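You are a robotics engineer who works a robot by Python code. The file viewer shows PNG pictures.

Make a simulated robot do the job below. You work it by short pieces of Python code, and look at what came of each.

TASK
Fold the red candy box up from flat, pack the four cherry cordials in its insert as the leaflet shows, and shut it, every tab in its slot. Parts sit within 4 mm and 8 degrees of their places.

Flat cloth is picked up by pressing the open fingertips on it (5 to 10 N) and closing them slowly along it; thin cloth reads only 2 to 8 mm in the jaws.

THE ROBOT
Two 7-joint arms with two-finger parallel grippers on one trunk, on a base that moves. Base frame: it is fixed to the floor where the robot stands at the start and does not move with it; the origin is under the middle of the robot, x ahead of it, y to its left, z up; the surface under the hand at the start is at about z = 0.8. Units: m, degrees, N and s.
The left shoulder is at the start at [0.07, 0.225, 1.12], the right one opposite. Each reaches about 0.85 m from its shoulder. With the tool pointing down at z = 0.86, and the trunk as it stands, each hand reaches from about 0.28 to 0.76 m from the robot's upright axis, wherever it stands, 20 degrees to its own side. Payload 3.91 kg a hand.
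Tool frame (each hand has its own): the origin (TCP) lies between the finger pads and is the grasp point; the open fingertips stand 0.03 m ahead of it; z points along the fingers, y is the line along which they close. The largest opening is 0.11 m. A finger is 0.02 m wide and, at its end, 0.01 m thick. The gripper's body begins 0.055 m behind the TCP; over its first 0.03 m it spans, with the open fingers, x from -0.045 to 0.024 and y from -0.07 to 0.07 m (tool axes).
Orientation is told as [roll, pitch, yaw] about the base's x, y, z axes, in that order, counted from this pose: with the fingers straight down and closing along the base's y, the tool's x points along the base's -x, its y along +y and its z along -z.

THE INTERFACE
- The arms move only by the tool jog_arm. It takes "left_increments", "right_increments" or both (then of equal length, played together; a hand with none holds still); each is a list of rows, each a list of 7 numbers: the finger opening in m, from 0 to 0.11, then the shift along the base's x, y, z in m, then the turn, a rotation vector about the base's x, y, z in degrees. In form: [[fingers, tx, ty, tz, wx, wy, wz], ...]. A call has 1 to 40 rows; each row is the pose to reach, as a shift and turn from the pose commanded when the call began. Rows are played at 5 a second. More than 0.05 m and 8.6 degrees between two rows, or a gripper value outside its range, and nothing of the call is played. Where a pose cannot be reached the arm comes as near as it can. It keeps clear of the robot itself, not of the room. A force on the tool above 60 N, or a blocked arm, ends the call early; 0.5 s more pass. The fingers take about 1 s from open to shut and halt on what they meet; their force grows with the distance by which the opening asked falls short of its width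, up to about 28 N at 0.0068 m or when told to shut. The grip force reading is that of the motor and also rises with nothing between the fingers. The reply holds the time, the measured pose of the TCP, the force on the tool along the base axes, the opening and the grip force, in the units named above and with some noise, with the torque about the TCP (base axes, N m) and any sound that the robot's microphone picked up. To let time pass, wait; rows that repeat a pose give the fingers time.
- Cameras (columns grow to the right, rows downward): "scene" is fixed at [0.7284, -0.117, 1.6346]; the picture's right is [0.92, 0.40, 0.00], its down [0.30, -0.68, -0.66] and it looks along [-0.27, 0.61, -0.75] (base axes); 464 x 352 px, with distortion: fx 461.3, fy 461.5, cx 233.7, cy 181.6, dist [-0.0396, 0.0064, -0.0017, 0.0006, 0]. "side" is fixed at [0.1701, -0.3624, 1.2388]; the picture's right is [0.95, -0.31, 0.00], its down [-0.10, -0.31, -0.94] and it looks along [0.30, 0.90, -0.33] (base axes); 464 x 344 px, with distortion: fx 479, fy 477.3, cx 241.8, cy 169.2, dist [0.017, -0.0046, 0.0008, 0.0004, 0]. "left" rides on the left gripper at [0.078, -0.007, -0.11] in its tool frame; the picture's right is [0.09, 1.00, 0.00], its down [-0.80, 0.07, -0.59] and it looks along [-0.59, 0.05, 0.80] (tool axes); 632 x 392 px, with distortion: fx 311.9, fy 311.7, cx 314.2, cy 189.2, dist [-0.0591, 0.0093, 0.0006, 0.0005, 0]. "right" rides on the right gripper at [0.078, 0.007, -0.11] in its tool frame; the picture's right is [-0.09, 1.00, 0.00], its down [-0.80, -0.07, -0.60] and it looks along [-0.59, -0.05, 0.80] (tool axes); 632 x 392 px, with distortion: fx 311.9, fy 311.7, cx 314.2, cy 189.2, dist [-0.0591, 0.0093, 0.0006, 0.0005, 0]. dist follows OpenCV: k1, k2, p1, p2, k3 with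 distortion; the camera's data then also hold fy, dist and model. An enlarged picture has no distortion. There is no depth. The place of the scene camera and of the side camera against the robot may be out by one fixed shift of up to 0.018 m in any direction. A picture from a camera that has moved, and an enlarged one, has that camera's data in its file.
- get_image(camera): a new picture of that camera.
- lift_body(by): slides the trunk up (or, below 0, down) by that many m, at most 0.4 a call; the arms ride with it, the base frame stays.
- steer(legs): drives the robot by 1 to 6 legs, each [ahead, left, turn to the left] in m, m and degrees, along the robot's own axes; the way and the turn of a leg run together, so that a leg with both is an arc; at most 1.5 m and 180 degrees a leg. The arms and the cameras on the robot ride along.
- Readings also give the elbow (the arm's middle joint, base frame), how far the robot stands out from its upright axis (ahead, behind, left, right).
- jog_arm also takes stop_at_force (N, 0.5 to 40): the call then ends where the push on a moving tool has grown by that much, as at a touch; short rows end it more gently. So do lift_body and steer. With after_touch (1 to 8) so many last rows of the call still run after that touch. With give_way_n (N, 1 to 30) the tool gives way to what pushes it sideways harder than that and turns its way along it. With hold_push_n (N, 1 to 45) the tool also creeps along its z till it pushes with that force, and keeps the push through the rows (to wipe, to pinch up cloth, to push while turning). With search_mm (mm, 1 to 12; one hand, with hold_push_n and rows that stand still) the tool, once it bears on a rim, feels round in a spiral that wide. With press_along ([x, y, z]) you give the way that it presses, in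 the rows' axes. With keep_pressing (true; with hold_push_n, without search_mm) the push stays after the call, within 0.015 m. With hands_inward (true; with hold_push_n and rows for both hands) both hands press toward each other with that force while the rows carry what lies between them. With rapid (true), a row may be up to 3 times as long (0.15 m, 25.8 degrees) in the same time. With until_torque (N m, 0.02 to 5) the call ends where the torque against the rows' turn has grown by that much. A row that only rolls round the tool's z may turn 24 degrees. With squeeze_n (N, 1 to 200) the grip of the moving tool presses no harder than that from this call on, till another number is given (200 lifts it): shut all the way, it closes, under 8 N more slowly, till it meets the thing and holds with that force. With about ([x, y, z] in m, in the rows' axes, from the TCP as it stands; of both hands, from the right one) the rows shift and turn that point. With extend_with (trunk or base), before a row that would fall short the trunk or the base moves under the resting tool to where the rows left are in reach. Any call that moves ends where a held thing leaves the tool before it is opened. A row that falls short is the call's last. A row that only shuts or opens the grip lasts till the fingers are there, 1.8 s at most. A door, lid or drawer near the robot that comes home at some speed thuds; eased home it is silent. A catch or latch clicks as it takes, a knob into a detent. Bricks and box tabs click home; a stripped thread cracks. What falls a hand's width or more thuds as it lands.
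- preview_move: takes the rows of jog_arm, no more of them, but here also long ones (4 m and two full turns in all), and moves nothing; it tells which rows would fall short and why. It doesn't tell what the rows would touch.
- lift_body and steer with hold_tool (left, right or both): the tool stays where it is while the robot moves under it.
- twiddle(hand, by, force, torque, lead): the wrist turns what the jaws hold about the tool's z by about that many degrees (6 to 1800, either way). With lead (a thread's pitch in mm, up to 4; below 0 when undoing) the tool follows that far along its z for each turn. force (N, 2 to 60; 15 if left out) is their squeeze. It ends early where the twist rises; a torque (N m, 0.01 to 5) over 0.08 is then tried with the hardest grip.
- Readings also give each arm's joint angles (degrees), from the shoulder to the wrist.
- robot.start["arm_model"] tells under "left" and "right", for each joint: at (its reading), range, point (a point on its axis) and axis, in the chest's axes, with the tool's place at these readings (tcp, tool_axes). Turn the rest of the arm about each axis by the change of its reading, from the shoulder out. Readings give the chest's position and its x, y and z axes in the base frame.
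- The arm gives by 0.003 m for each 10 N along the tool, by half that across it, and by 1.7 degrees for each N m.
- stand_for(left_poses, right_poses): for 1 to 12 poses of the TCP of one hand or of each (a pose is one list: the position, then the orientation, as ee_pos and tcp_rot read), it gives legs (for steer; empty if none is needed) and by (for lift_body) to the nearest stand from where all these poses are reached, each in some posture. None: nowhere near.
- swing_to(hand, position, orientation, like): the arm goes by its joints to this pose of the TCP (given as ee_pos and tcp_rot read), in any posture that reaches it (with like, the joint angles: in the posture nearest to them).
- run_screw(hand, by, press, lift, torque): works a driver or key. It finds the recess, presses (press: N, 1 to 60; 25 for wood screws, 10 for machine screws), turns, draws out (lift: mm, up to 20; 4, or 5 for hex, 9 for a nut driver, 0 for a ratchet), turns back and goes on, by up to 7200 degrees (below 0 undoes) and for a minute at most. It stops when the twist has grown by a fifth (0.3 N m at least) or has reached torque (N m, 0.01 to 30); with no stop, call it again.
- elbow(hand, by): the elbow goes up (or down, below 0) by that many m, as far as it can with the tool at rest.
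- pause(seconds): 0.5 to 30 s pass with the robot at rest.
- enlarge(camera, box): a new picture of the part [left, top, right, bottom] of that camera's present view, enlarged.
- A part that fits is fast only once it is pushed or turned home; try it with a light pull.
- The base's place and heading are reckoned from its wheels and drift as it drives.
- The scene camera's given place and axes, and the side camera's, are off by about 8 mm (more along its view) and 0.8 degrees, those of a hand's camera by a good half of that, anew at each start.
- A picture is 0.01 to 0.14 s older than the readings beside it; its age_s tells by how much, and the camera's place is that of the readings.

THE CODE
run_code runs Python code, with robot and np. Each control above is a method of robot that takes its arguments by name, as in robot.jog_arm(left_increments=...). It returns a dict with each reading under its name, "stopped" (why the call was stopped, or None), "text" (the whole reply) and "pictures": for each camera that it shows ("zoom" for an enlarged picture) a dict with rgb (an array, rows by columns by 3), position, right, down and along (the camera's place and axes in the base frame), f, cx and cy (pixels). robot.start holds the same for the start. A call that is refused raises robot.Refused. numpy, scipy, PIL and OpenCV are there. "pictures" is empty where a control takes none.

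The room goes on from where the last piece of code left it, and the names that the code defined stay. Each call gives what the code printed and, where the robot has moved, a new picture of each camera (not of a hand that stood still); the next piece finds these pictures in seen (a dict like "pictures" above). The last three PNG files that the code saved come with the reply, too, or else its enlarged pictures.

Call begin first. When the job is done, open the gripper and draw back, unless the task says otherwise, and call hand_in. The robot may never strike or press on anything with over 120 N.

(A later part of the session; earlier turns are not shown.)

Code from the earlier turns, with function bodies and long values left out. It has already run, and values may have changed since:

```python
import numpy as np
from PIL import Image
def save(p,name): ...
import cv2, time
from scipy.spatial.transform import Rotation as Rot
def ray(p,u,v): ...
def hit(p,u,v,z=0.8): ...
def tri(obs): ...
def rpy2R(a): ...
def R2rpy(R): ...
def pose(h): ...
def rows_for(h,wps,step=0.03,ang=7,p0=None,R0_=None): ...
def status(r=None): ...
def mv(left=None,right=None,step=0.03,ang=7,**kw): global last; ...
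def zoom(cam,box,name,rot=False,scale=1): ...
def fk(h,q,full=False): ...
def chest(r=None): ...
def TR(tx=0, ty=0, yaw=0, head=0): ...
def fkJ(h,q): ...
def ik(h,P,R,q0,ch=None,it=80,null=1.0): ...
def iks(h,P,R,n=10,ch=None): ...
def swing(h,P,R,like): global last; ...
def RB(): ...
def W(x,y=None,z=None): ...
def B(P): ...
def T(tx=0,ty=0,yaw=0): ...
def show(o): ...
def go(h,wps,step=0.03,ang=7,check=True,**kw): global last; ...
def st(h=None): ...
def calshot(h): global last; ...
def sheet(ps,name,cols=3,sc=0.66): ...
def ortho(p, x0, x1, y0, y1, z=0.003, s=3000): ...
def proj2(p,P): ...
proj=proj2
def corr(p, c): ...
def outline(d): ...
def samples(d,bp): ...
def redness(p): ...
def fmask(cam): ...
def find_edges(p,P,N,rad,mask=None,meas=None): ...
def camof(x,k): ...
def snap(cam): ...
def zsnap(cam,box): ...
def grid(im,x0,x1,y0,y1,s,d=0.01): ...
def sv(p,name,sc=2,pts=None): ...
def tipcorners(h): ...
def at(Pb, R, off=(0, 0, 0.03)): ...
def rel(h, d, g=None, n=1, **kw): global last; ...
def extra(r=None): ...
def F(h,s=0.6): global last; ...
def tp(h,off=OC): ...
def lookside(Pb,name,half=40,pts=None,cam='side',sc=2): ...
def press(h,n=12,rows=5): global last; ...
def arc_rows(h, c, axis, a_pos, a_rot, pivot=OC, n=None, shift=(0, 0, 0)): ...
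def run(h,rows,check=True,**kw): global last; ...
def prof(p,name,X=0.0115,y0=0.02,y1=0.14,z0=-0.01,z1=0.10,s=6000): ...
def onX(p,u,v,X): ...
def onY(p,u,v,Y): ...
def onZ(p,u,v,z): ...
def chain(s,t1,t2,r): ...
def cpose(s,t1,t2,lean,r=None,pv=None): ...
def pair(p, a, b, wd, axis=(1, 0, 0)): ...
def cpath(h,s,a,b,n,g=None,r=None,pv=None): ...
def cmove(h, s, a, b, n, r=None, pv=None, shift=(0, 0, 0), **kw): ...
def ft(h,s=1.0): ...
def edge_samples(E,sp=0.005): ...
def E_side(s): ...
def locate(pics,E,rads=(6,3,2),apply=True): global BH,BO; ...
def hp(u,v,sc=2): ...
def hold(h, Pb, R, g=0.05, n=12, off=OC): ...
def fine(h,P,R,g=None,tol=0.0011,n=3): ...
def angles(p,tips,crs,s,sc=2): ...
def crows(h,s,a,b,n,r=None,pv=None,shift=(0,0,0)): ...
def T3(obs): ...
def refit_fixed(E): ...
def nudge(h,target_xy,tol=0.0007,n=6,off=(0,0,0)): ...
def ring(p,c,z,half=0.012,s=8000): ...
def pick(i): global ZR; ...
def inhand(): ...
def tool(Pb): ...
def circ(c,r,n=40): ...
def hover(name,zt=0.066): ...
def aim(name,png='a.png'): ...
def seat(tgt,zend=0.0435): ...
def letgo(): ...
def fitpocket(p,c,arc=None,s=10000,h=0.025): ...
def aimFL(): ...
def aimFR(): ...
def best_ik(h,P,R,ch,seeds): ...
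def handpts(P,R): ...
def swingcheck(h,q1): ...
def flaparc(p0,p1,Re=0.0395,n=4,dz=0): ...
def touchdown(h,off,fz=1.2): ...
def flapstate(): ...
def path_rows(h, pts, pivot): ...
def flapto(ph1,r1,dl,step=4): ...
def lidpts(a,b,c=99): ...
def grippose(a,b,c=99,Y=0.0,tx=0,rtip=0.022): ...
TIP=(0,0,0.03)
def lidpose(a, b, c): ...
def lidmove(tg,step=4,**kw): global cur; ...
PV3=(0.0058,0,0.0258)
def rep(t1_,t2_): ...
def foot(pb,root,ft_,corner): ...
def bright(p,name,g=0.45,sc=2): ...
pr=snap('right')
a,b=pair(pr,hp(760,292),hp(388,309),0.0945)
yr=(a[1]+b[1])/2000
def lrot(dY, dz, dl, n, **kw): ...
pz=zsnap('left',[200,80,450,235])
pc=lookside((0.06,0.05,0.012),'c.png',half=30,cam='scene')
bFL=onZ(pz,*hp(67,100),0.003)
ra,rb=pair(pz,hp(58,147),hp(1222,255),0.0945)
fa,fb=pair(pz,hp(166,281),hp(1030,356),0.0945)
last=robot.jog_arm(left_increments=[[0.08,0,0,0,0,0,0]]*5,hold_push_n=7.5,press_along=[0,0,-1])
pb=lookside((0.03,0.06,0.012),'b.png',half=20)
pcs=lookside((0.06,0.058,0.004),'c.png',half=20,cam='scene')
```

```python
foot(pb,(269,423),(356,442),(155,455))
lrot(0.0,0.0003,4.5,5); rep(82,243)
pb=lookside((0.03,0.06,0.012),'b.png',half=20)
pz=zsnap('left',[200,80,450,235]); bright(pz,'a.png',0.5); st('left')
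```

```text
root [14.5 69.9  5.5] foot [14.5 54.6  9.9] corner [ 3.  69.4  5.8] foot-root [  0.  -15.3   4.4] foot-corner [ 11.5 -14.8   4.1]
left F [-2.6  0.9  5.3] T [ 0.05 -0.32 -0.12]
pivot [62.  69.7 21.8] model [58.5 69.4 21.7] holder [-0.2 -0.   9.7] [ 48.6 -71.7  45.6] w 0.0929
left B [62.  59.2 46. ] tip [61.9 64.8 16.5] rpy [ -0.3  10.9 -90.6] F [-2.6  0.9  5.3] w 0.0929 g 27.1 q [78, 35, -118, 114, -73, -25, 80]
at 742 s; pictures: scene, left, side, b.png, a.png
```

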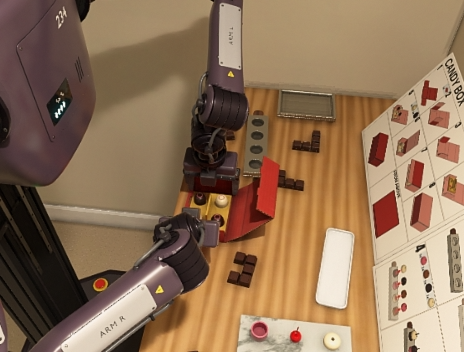

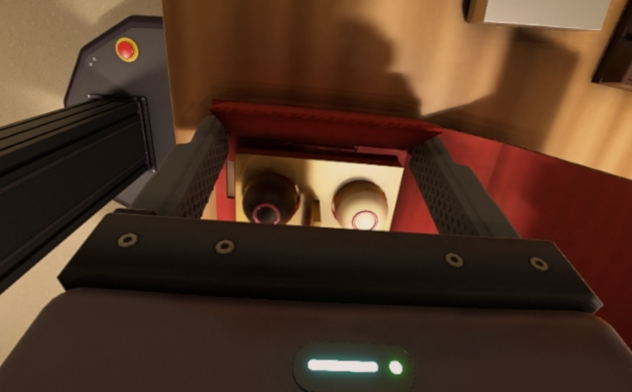

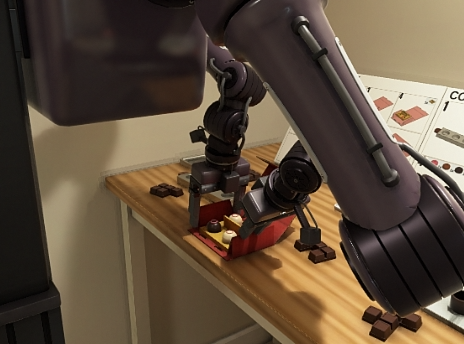

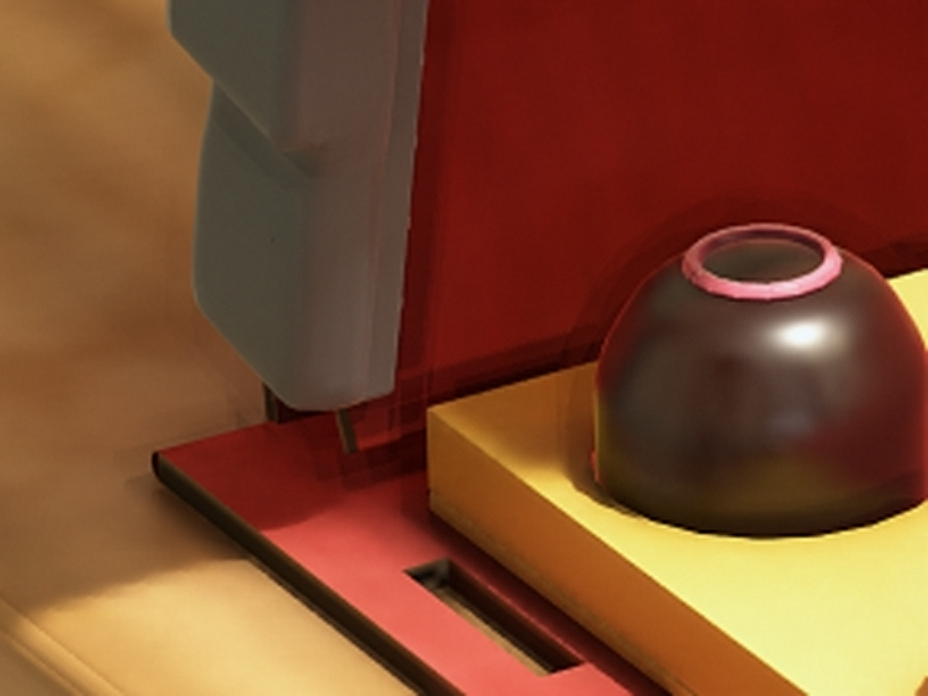

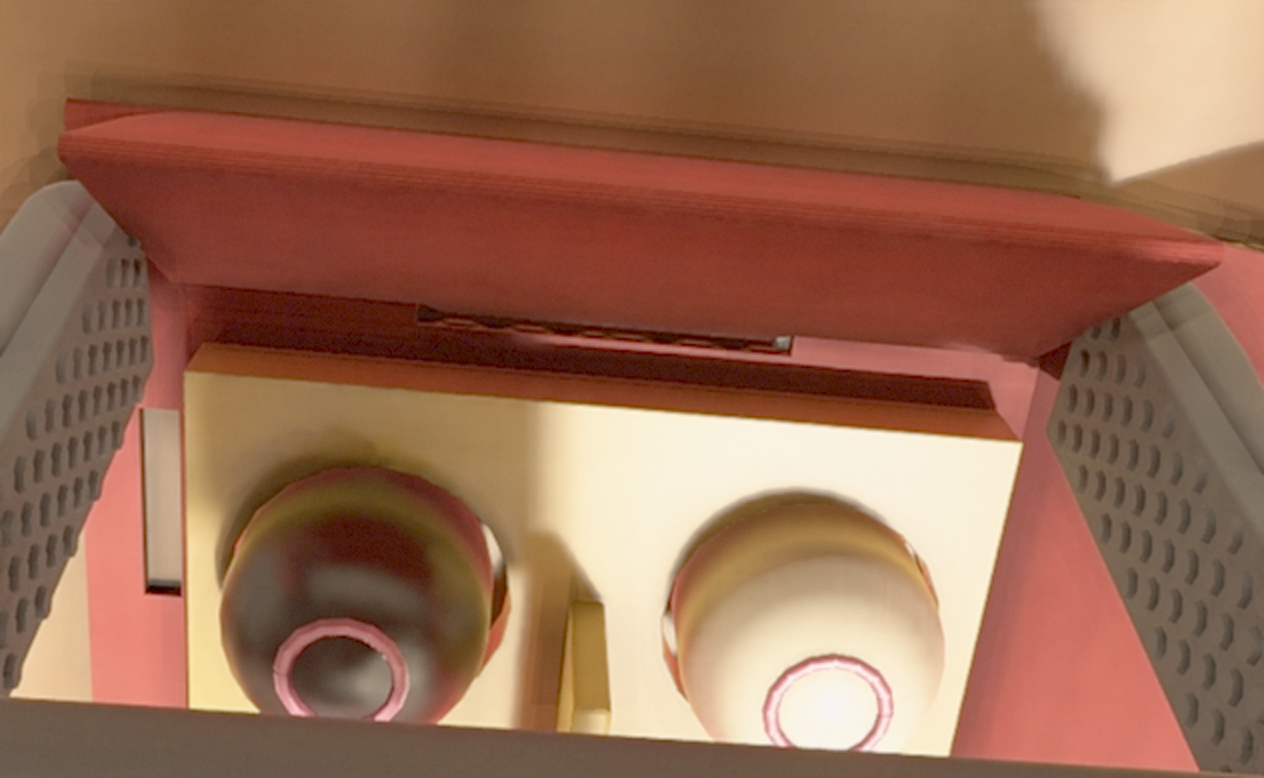

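```python
for i in range(3):
    lrot(-0.0015,-0.0004,4,4); heard='click' in last['text']; rep(85+3*i,245+3*i)
    if heard: break
pb=lookside((0.03,0.06,0.012),'b.png',half=20)
pz=zsnap('left',[200,80,450,235]); bright(pz,'a.png',0.5); st('left')
```

```text
>> heard: click
left F [-0.9  0.5  2.9] T [ 0.12 -0.31 -0.12]
pivot [62.  67.6 21. ] model [58.5 68.  21.6] holder [-1.4 -0.8  9.3] [ 48.6 -71.8  45.5] w 0.0929
left B [62.  55.4 44.5] tip [61.9 63.  15.5] rpy [ -0.3  14.7 -90.6] F [-0.9  0.5  2.9] w 0.0929 g 27.5 q [80, 29, -122, 112, -74, -23, 85]
at 744 s; pictures: scene, left, side, b.png, a.png
```

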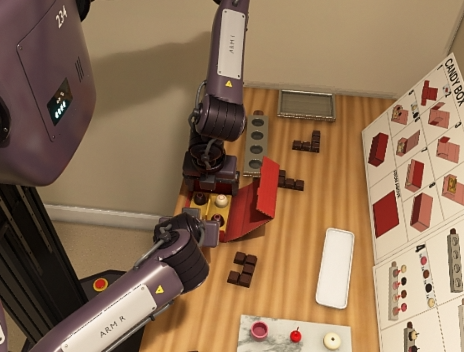

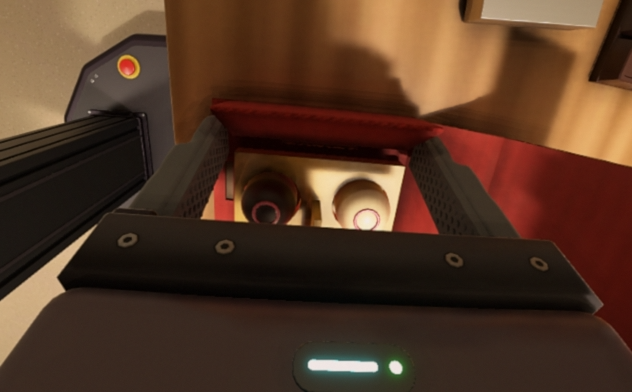

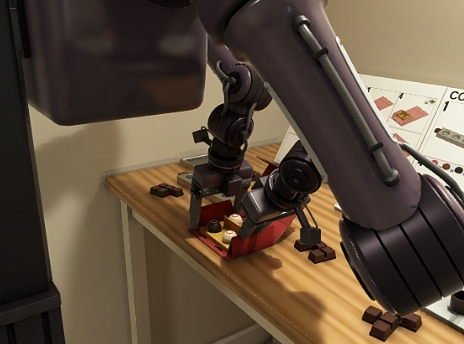

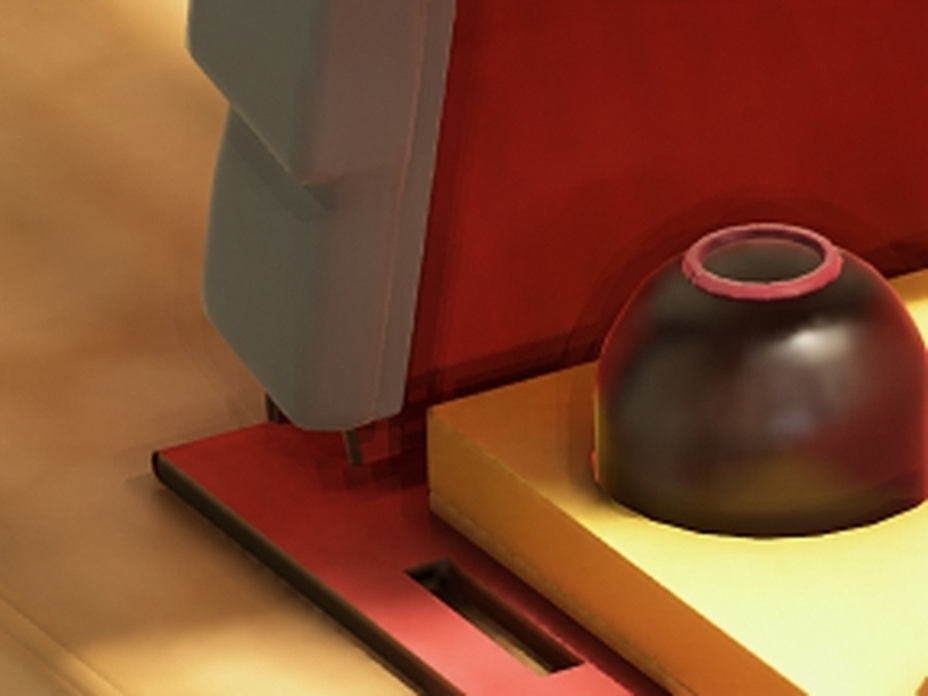

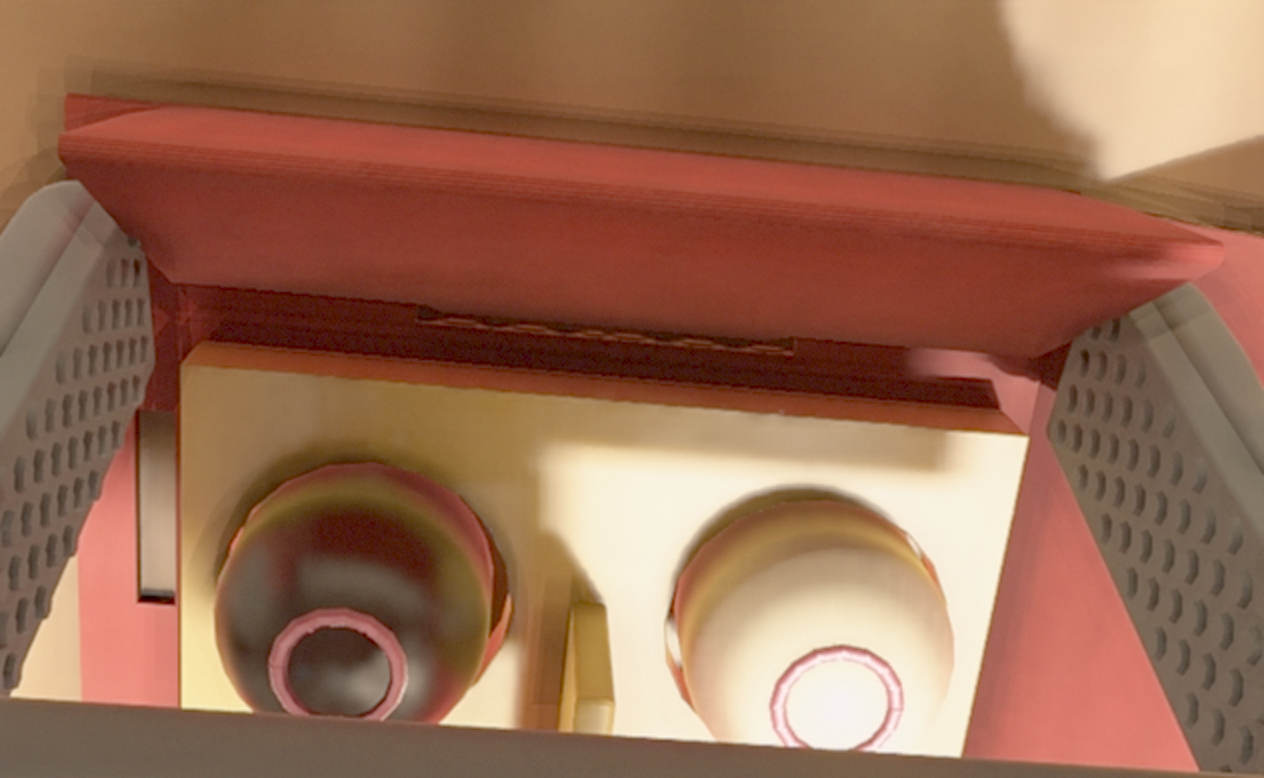

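```python
for i in range(2):
    lrot(-0.0013,-0.0005,3.5,4); rep(89+3*i,249+3*i)
    pb=lookside((0.03,0.06,0.012),'ab'[i]+'.png',half=20)
    if np.linalg.norm(last['left_ft_force'])>10: break
pz=zsnap('left',[200,80,450,235]); bright(pz,'c.png',0.5); st('left')
```

```text
left F [-2.1  0.7  4.6] T [ 0.09 -0.39 -0.06]
pivot [63.  66.2 19.3] model [58.5 66.6 21.1] holder [ 0.1 -1.4  9.1] [ 48.7 -71.9  45.4] w 0.0929
left F [-0.7  5.   6.3] T [ 0.1  -0.09  0.06]
pivot [61.7 66.  19.7] model [58.5 65.6 20.6] holder [-1.1 -2.4  8. ] [ 49.  -71.4  44.3] w 0.0929
left B [61.7 50.9 41.4] tip [61.7 62.2 13.6] rpy [ -0.2  22.1 -90.5] F [-0.7  5.   6.3] w 0.0929 g 27.0 q [83, 17, -128, 107, -76, -18, 93]
at 747 s; pictures: scene, left, side, a.png, b.png, c.png
```

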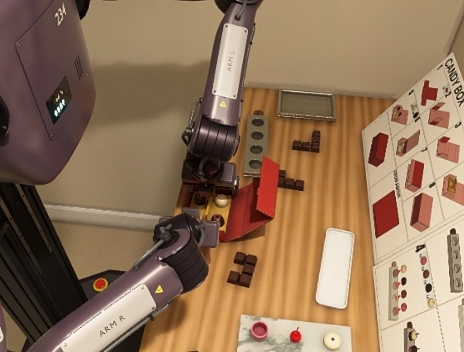

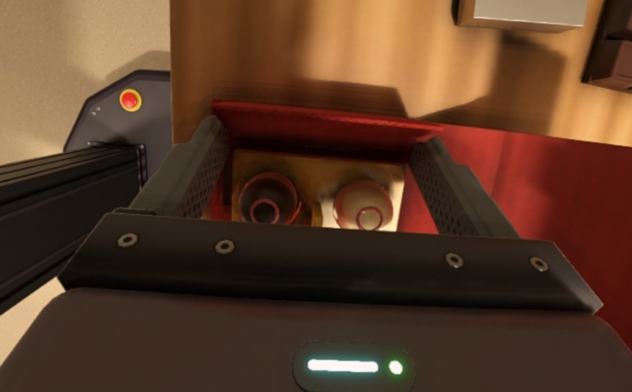

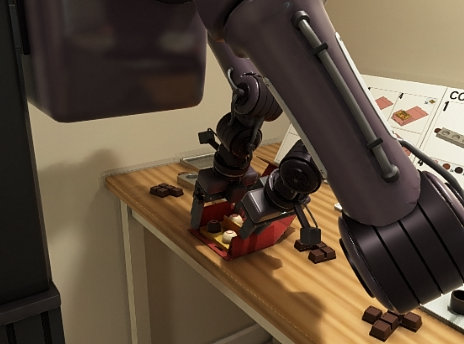

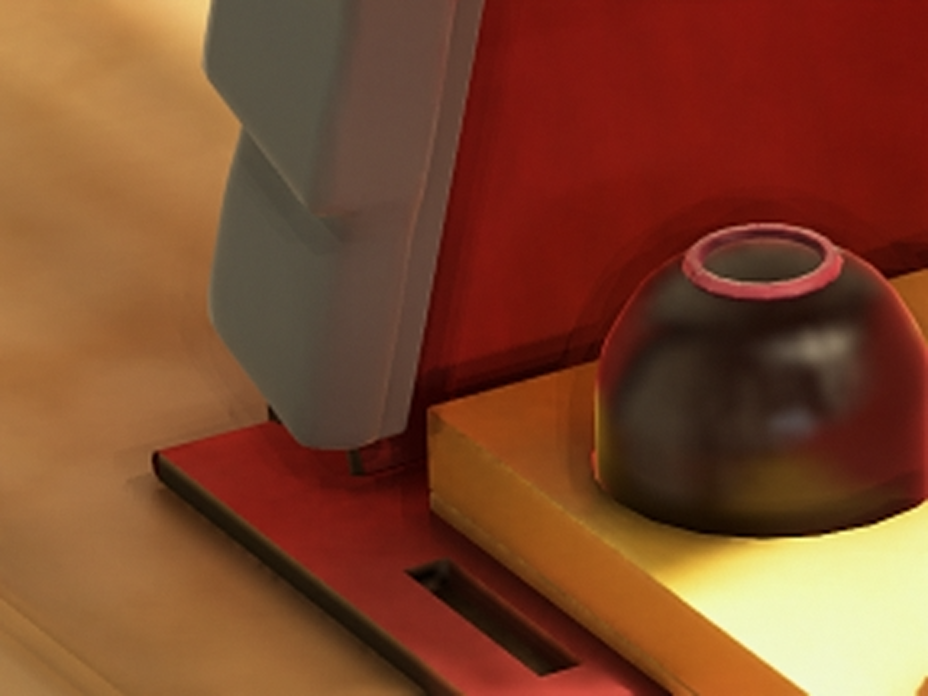

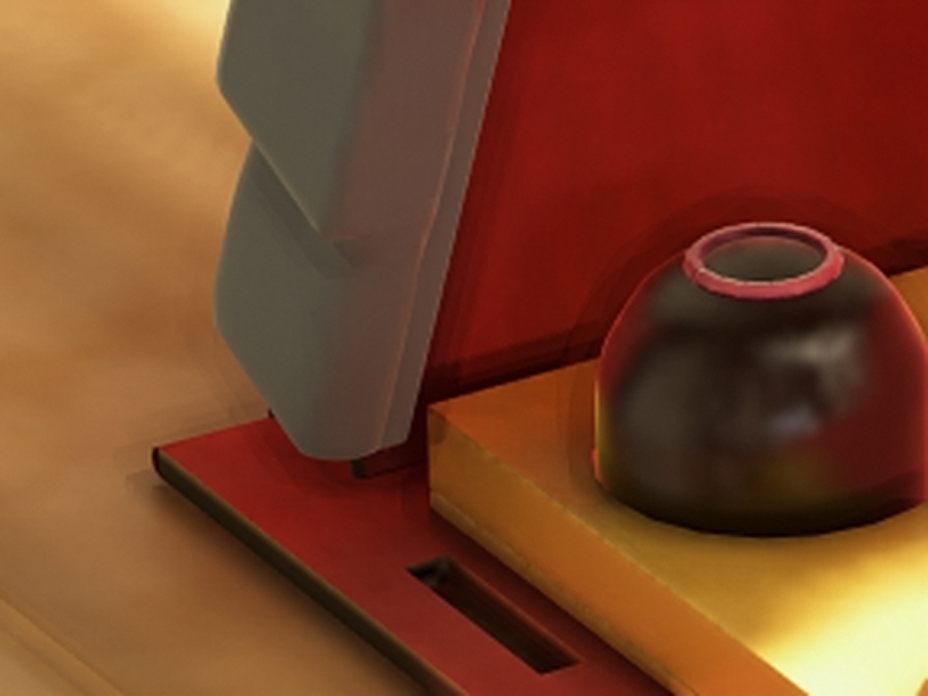

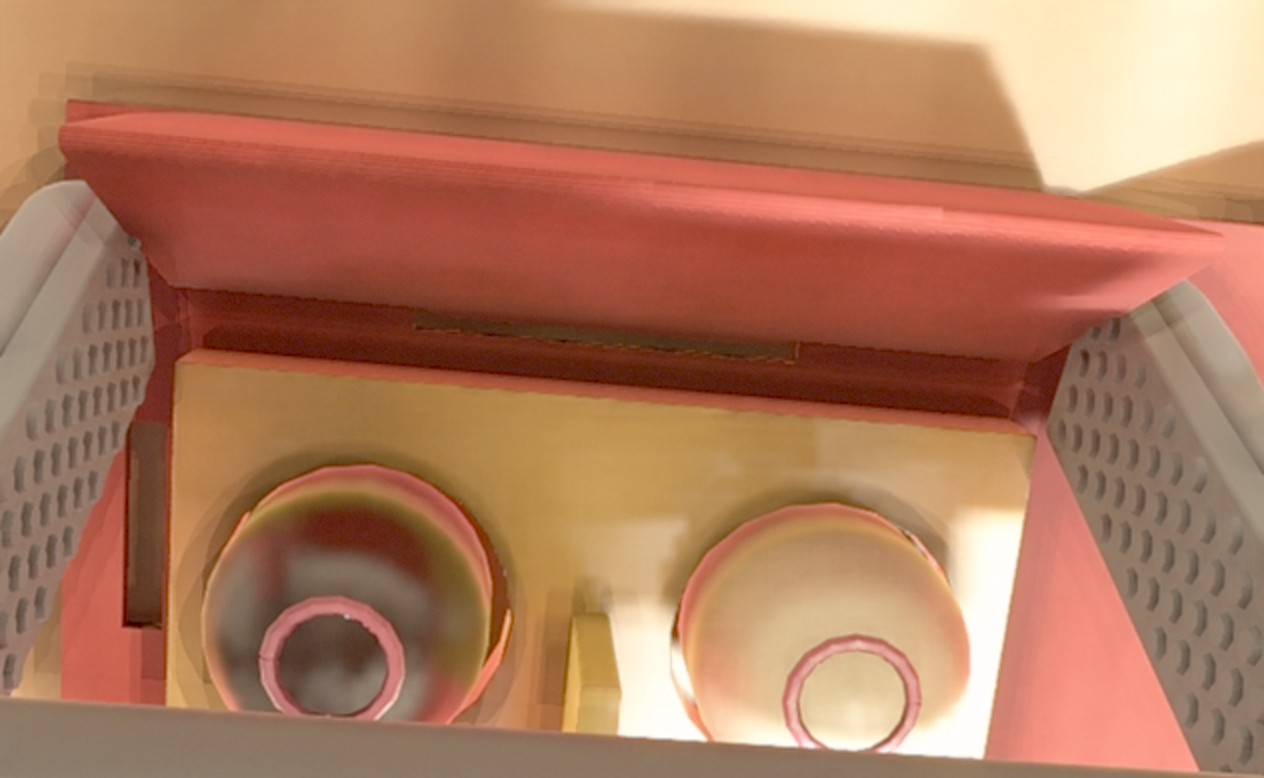

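```python
def mroot():
    f=F('left',1.2); Tq=np.array(last['left_torque'])@RB(); p=tp('left',(0,0,0))
    M=Tq[0]+(p[1]-0.0758)*f[2]-(p[2]-0.0015)*f[1]; print('M',round(M,3),'F',f.round(1),'T',Tq.round(2),'lean',R2rpy(RB().T@pose('left')[1]).round(1),(tp('left',PV3)*1000).round(1)); return M
ims=[]
for i in range(6):
    lrot(0.0007,0.0003,-1.9,2); M=mroot()
    p=lookside((0.014,0.062,0.008),'x.png',half=9); ims.append(np.asarray(p['rgb']))
    if M>0.05: break
while len(ims)<6: ims.append(ims[-1]*0)
Image.fromarray(np.vstack([np.hstack(ims[:3]),np.hstack(ims[3:])]).astype(np.uint8)).save('a.png')
```

```text
M -0.138 F [-1.1  2.2  5.4] T [0.09 0.08 0.1 ] lean [ -0.3  20.3 -90.7] [60.7 65.4 20.2]
M 0.056 F [ 0.3 -0.7  5.5] T [ 0.16 -0.04 -0.09] lean [ -0.3  18.4 -90.6] [63.  65.8 20.4]
at 751 s; pictures: scene, left, side, x.png, a.png
```

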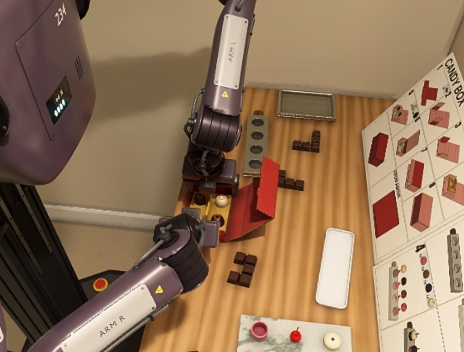

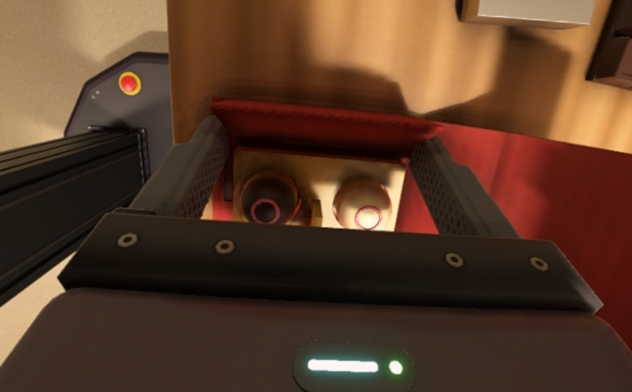

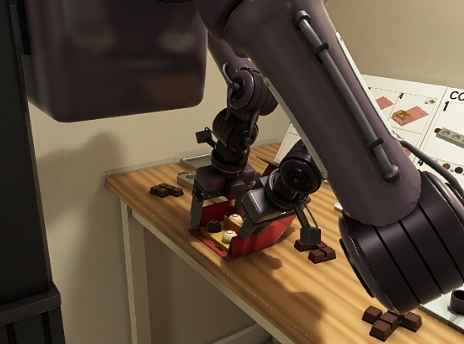

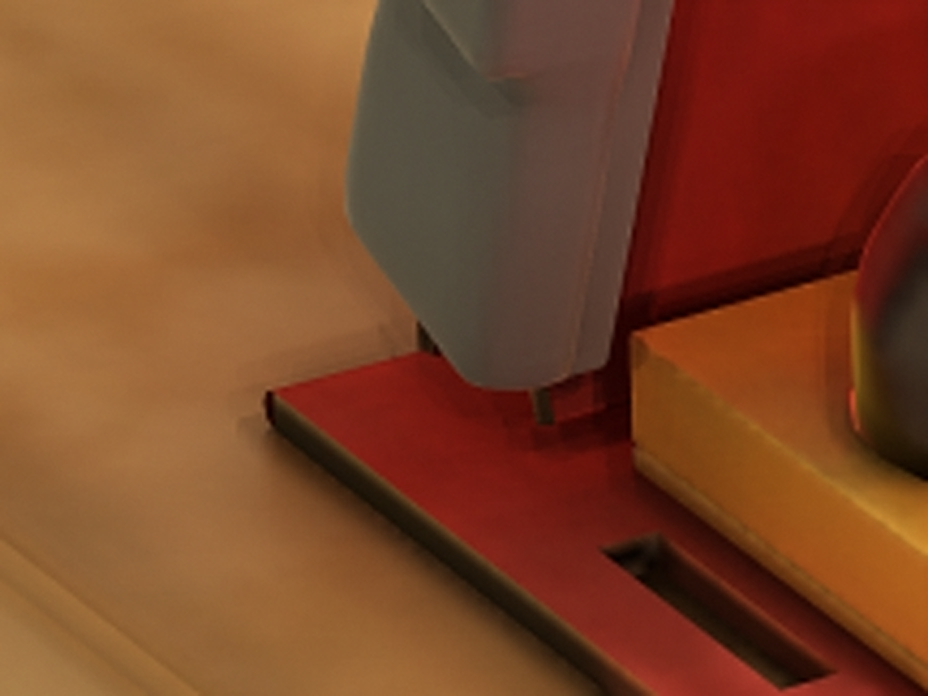

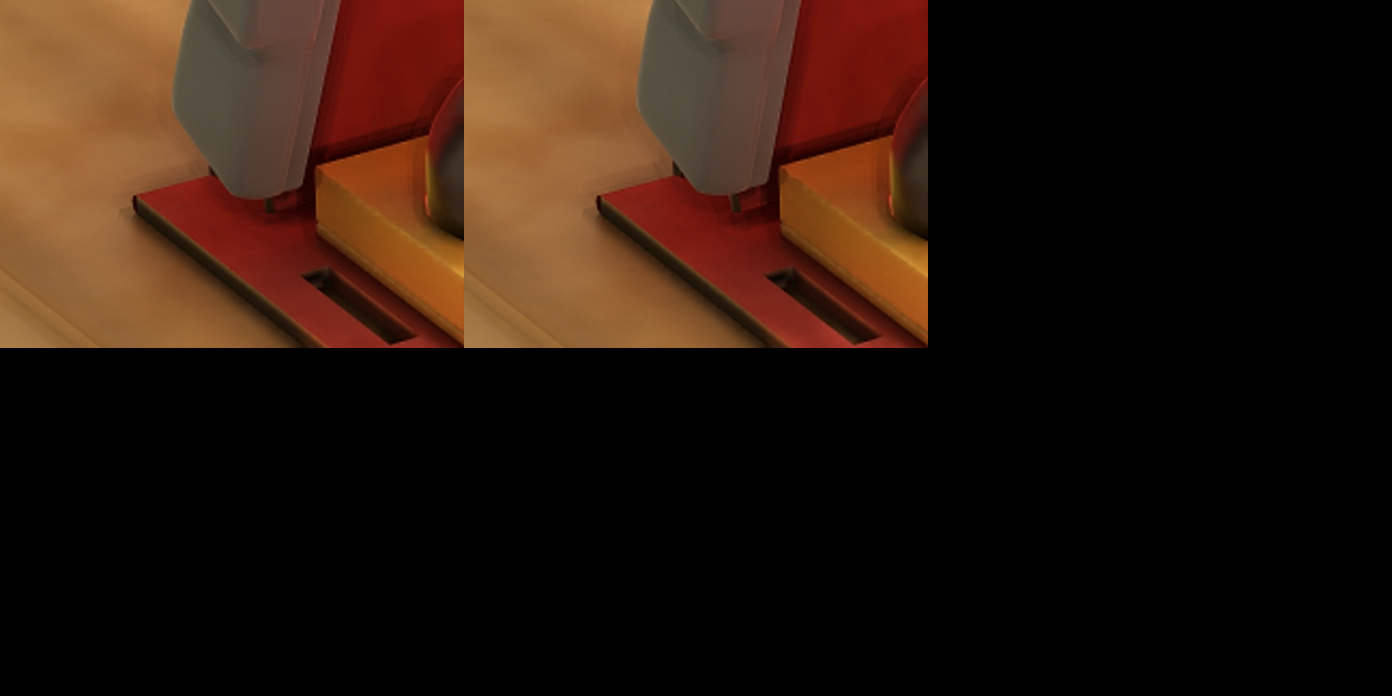

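```python
lrot(-0.0003,0,0.7,2); mroot()
rel('left',(-0.0015,0,0),g=0.100,n=4); extra(); ft('left',0.5)
P,R=pose('left')
go('left',[(P+RB()@np.array([0,-0.003,0.014]),R,0.100)],step=0.004); ft('left',0.5)
go('left',[(at((0.061,0.062,0.06),T(5,0,-90)),T(5,0,-90),0.106),(at((0.061,0.04,0.08),T(0,0,-90)),T(0,0,-90),0.106)],step=0.012,ang=5); st()
pl=snap('left'); sv(pl,'a.png',2)
pb=lookside((0.014,0.062,0.02),'b.png',half=22)
pb3=lookside((0.014,-0.062,0.02),'c.png',half=24)
```

```text
M -0.026 F [ 3.3 -0.5  3.7] T [0.04 0.42 0.06] lean [ -0.4  18.9 -90.4] [62.8 65.8 20.3]
left F [1.8 1.1 2.1] T [ 0.06 -0.06  0.01]
left F [ 0.4 -0.2 -0.3] T [0.   0.   0.02]
left B [ 60.   41.2 110.4] tip [59.7 41.2 80.4] rpy [ -0.5   0.  -90.2] F [-0.2  0.8 -0.3] w 0.1055 g 0.1 q [93, 42, -123, 126, -63, -16, 79]
right B [ 49.9 -90.7  66. ] tip [ 49.8 -71.3  43.1] rpy [ -0.5 -40.3  91.1] F [ 0.1 -2.2  8.4] w 0.0196 g 0.0 q [14, 36, -52, 111, -55, -26, 29]
at 759 s; pictures: scene, left, side, a.png, b.png, c.png
```

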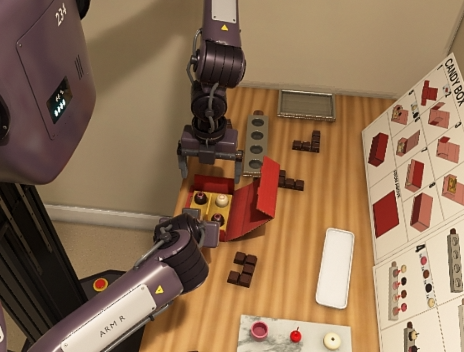

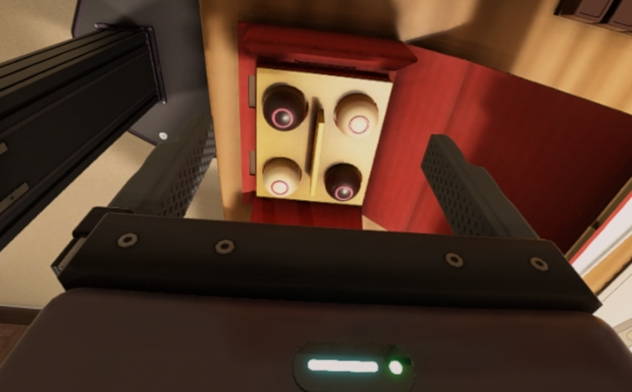

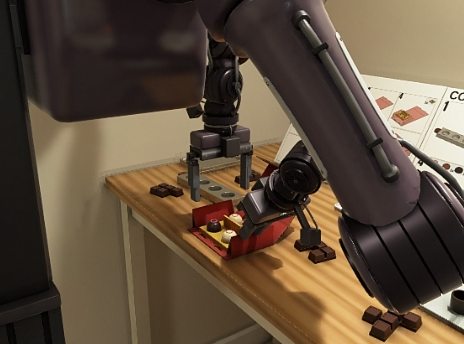

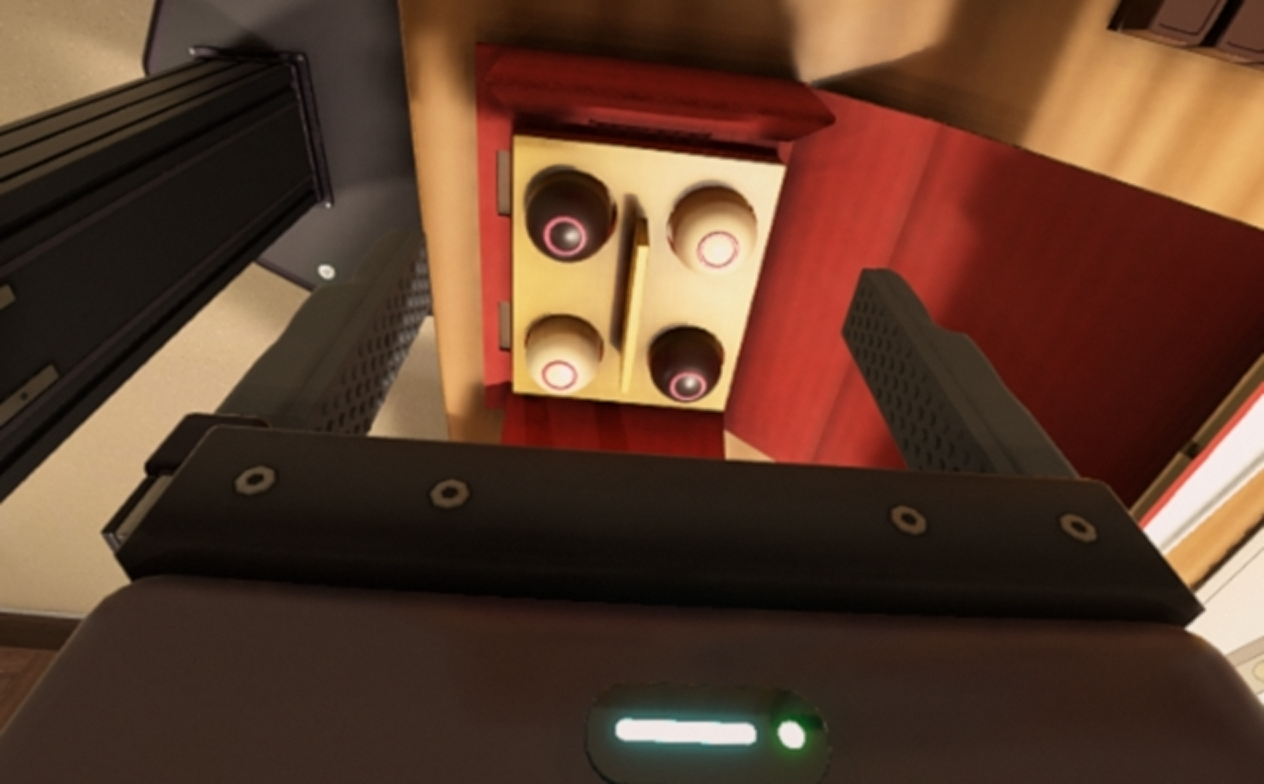

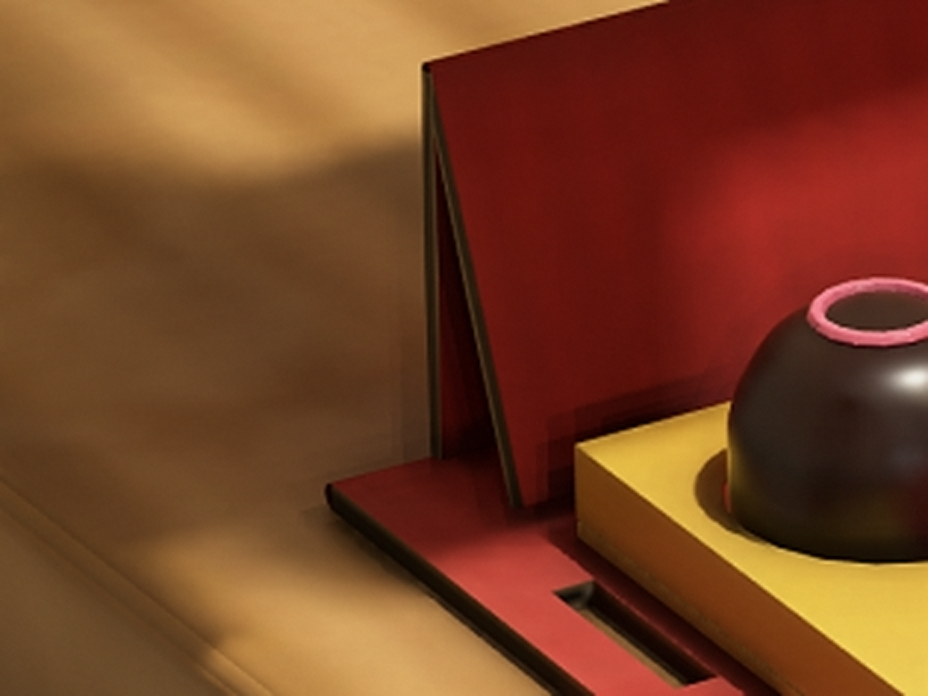

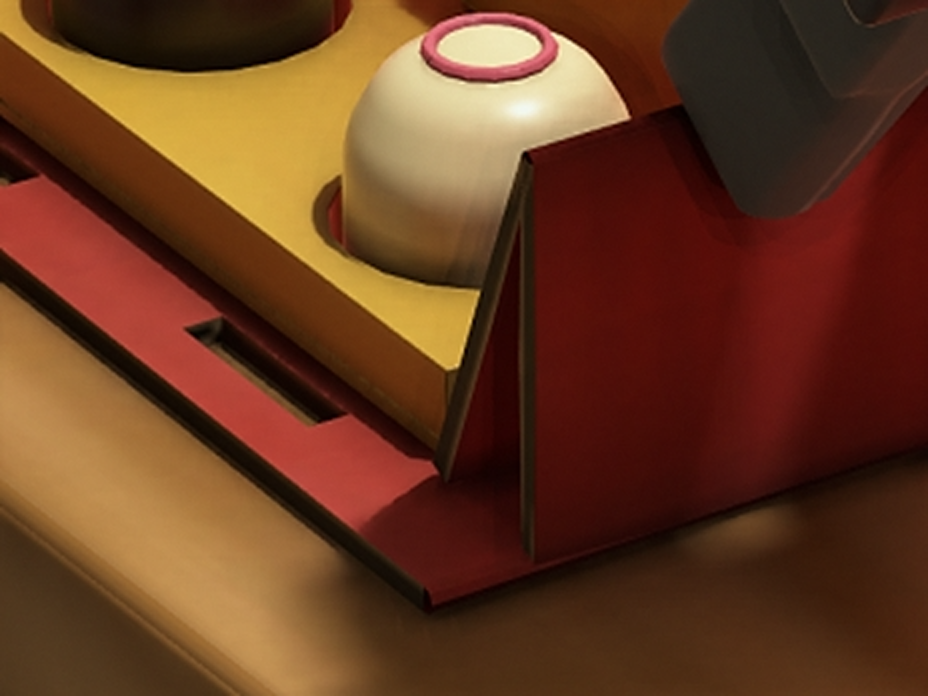

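```python
go('left',[(at((0.061,0.012,0.075),T(0,0,-90)),T(0,0,-90),0.03)],step=0.012); F('left',0.5)
pl=snap('left'); sv(pl,'b.png',2)
u=proj(pl,W((0.06,0.003,0.01)))[0]; print(u)
pz=zsnap('left',[150,0,490,211]); bright(pz,'a.png',0.7)
```

```text
[314.4057 106.3239]
at 761 s; pictures: scene, right, left, side, b.png, a.png
```

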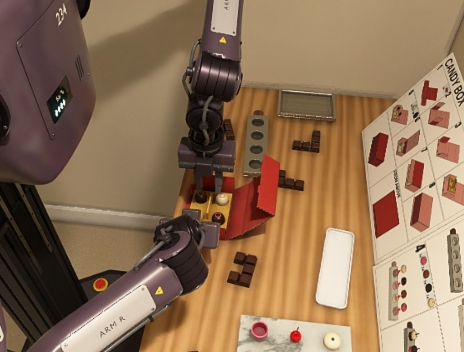

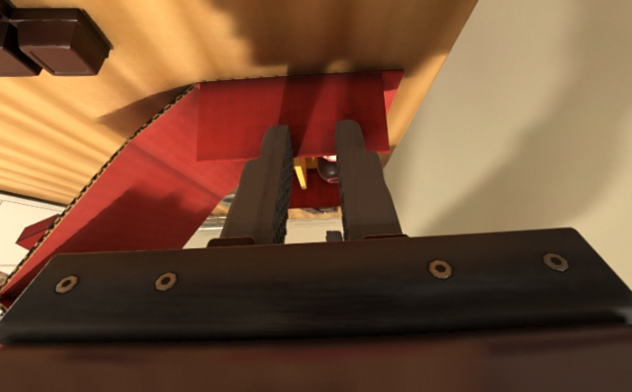

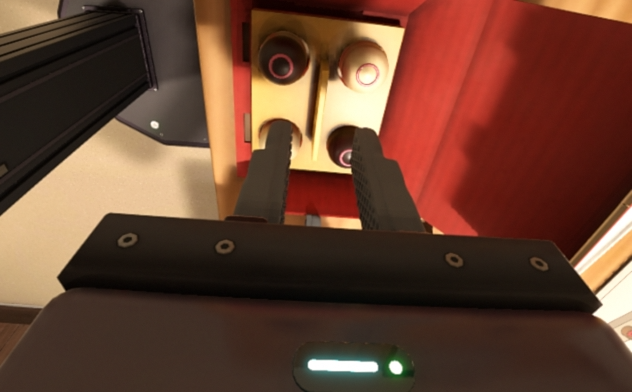

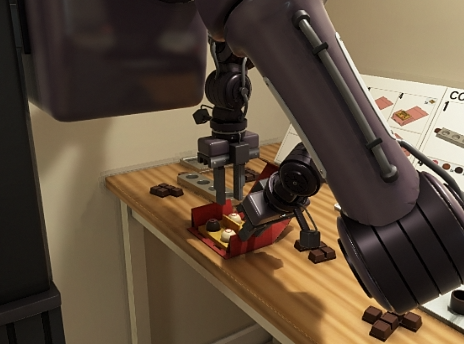

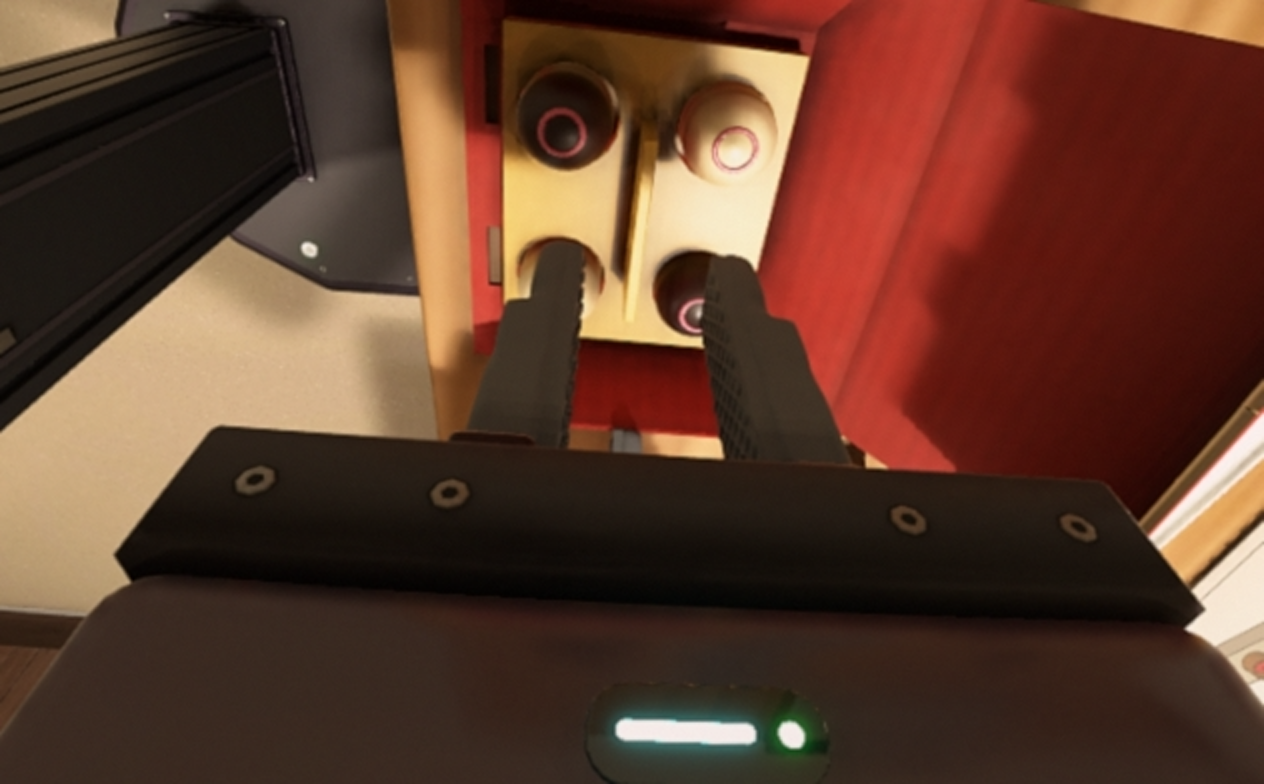

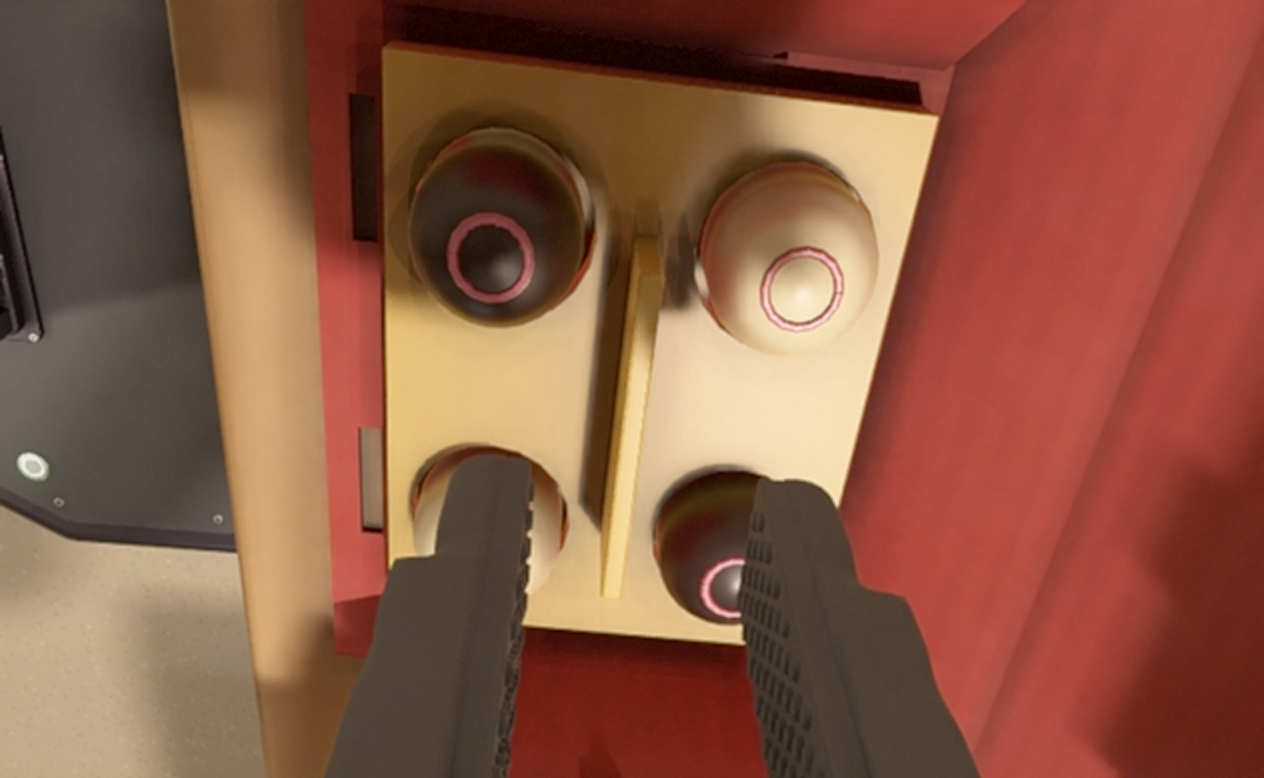

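```python
def Z(u,v,z): return (onZ(pz,*hp(u,v),z)*1000).round(1)
S4=np.array([Z(349,94,.003),Z(352,239,.003),Z(359,428,.003),Z(362,531,.003)]); print('slots',S4,'mean',S4.mean(0))
print('front edge',Z(303,20,.003),Z(322,380,.003),'FR',Z(336,654,.003))
print('insert FL,BL',Z(385,47,.013),Z(937,116,.013),'pair',pair(pz,hp(385,47),hp(937,116),0.0893),'right edge',Z(530,627,.013),Z(740,645,.013),'front edge',Z(387,560,.013))
print('handle ends',Z(650,276,.036),Z(611,598,.036))
print('rings',Z(491,257,.034),Z(802,289,.034),Z(735,589,.034))
print('left slot inner rim',Z(787,59,.003))
st('right')
```

```text
slots [[ 11.2  50.3   3. ]
 [ 10.6  26.9   3. ]
 [ 10.4  -9.3   3. ]
 [ 10.1 -32.6   3. ]] mean [10.575  8.825  3.   ]
front edge [ 4.2 60.4  3. ] [ 3.6 -0.   3. ] FR [  2.9 -65.1   3. ]
insert FL,BL [18.9 59.1 13. ] [107.9  57.7  13. ] pair (array([18.8054, 58.9598, 12.1392]), array([108.0841,  57.5952,  12.3156])) right edge [ 47.1 -47.1  13. ] [ 93.  -47.7  13. ] front edge [ 16.8 -33.3  13. ]
handle ends [62.8 34.7 36. ] [ 62.3 -24.2  36. ]
rings [37.9 34.7 34. ] [87.2 34.4 34. ] [ 85.5 -21.3  34. ]
left slot inner rim [83.6 62.3  3. ]
right B [ 50.7 -90.   62.5] tip [ 50.6 -70.5  39.7] rpy [ -0.5 -40.4  91.1] F [ 0.9 -1.4  8.5] w 0.02 g 0.7 q [14, 36, -53, 111, -54, -26, 28]
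at 761 s; pictures: none, as the robot has not moved
```

```python
rel('right',(0,-0.002,0.018),n=4); F('right',0.5)
pz_b=zsnap('left',[150,0,490,211])
def track(pa,pb_,uv,w=22):
    A=cv2.cvtColor(np.asarray(pa['rgb']).astype(np.uint8),cv2.COLOR_RGB2GRAY); Bm=cv2.cvtColor(np.asarray(pb_['rgb']).astype(np.uint8),cv2.COLOR_RGB2GRAY)
    p0=np.array([hp(*q) for q in uv],np.float32).reshape(-1,1,2)
    p1,s,e=cv2.calcOpticalFlowPyrLK(A,Bm,p0,None,winSize=(w,w),maxLevel=3); return p1.reshape(-1,2)
uv=[(349,94),(352,239),(359,428),(362,531)]
S5=np.array([onZ(pz_b,*q,0.003) for q in track(pz,pz_b,uv)])*1000; print(S5.round(1),(S5-S4).mean(0).round(2))
bright(pz_b,'a.png',0.7)
```

```text
[[ 11.   50.8   3. ]
 [ 10.4  27.4   3. ]
 [ 10.   -8.8   3. ]
 [  9.6 -32.1   3. ]] [-0.32  0.5   0.  ]
at 763 s; pictures: scene, right, side, a.png
```

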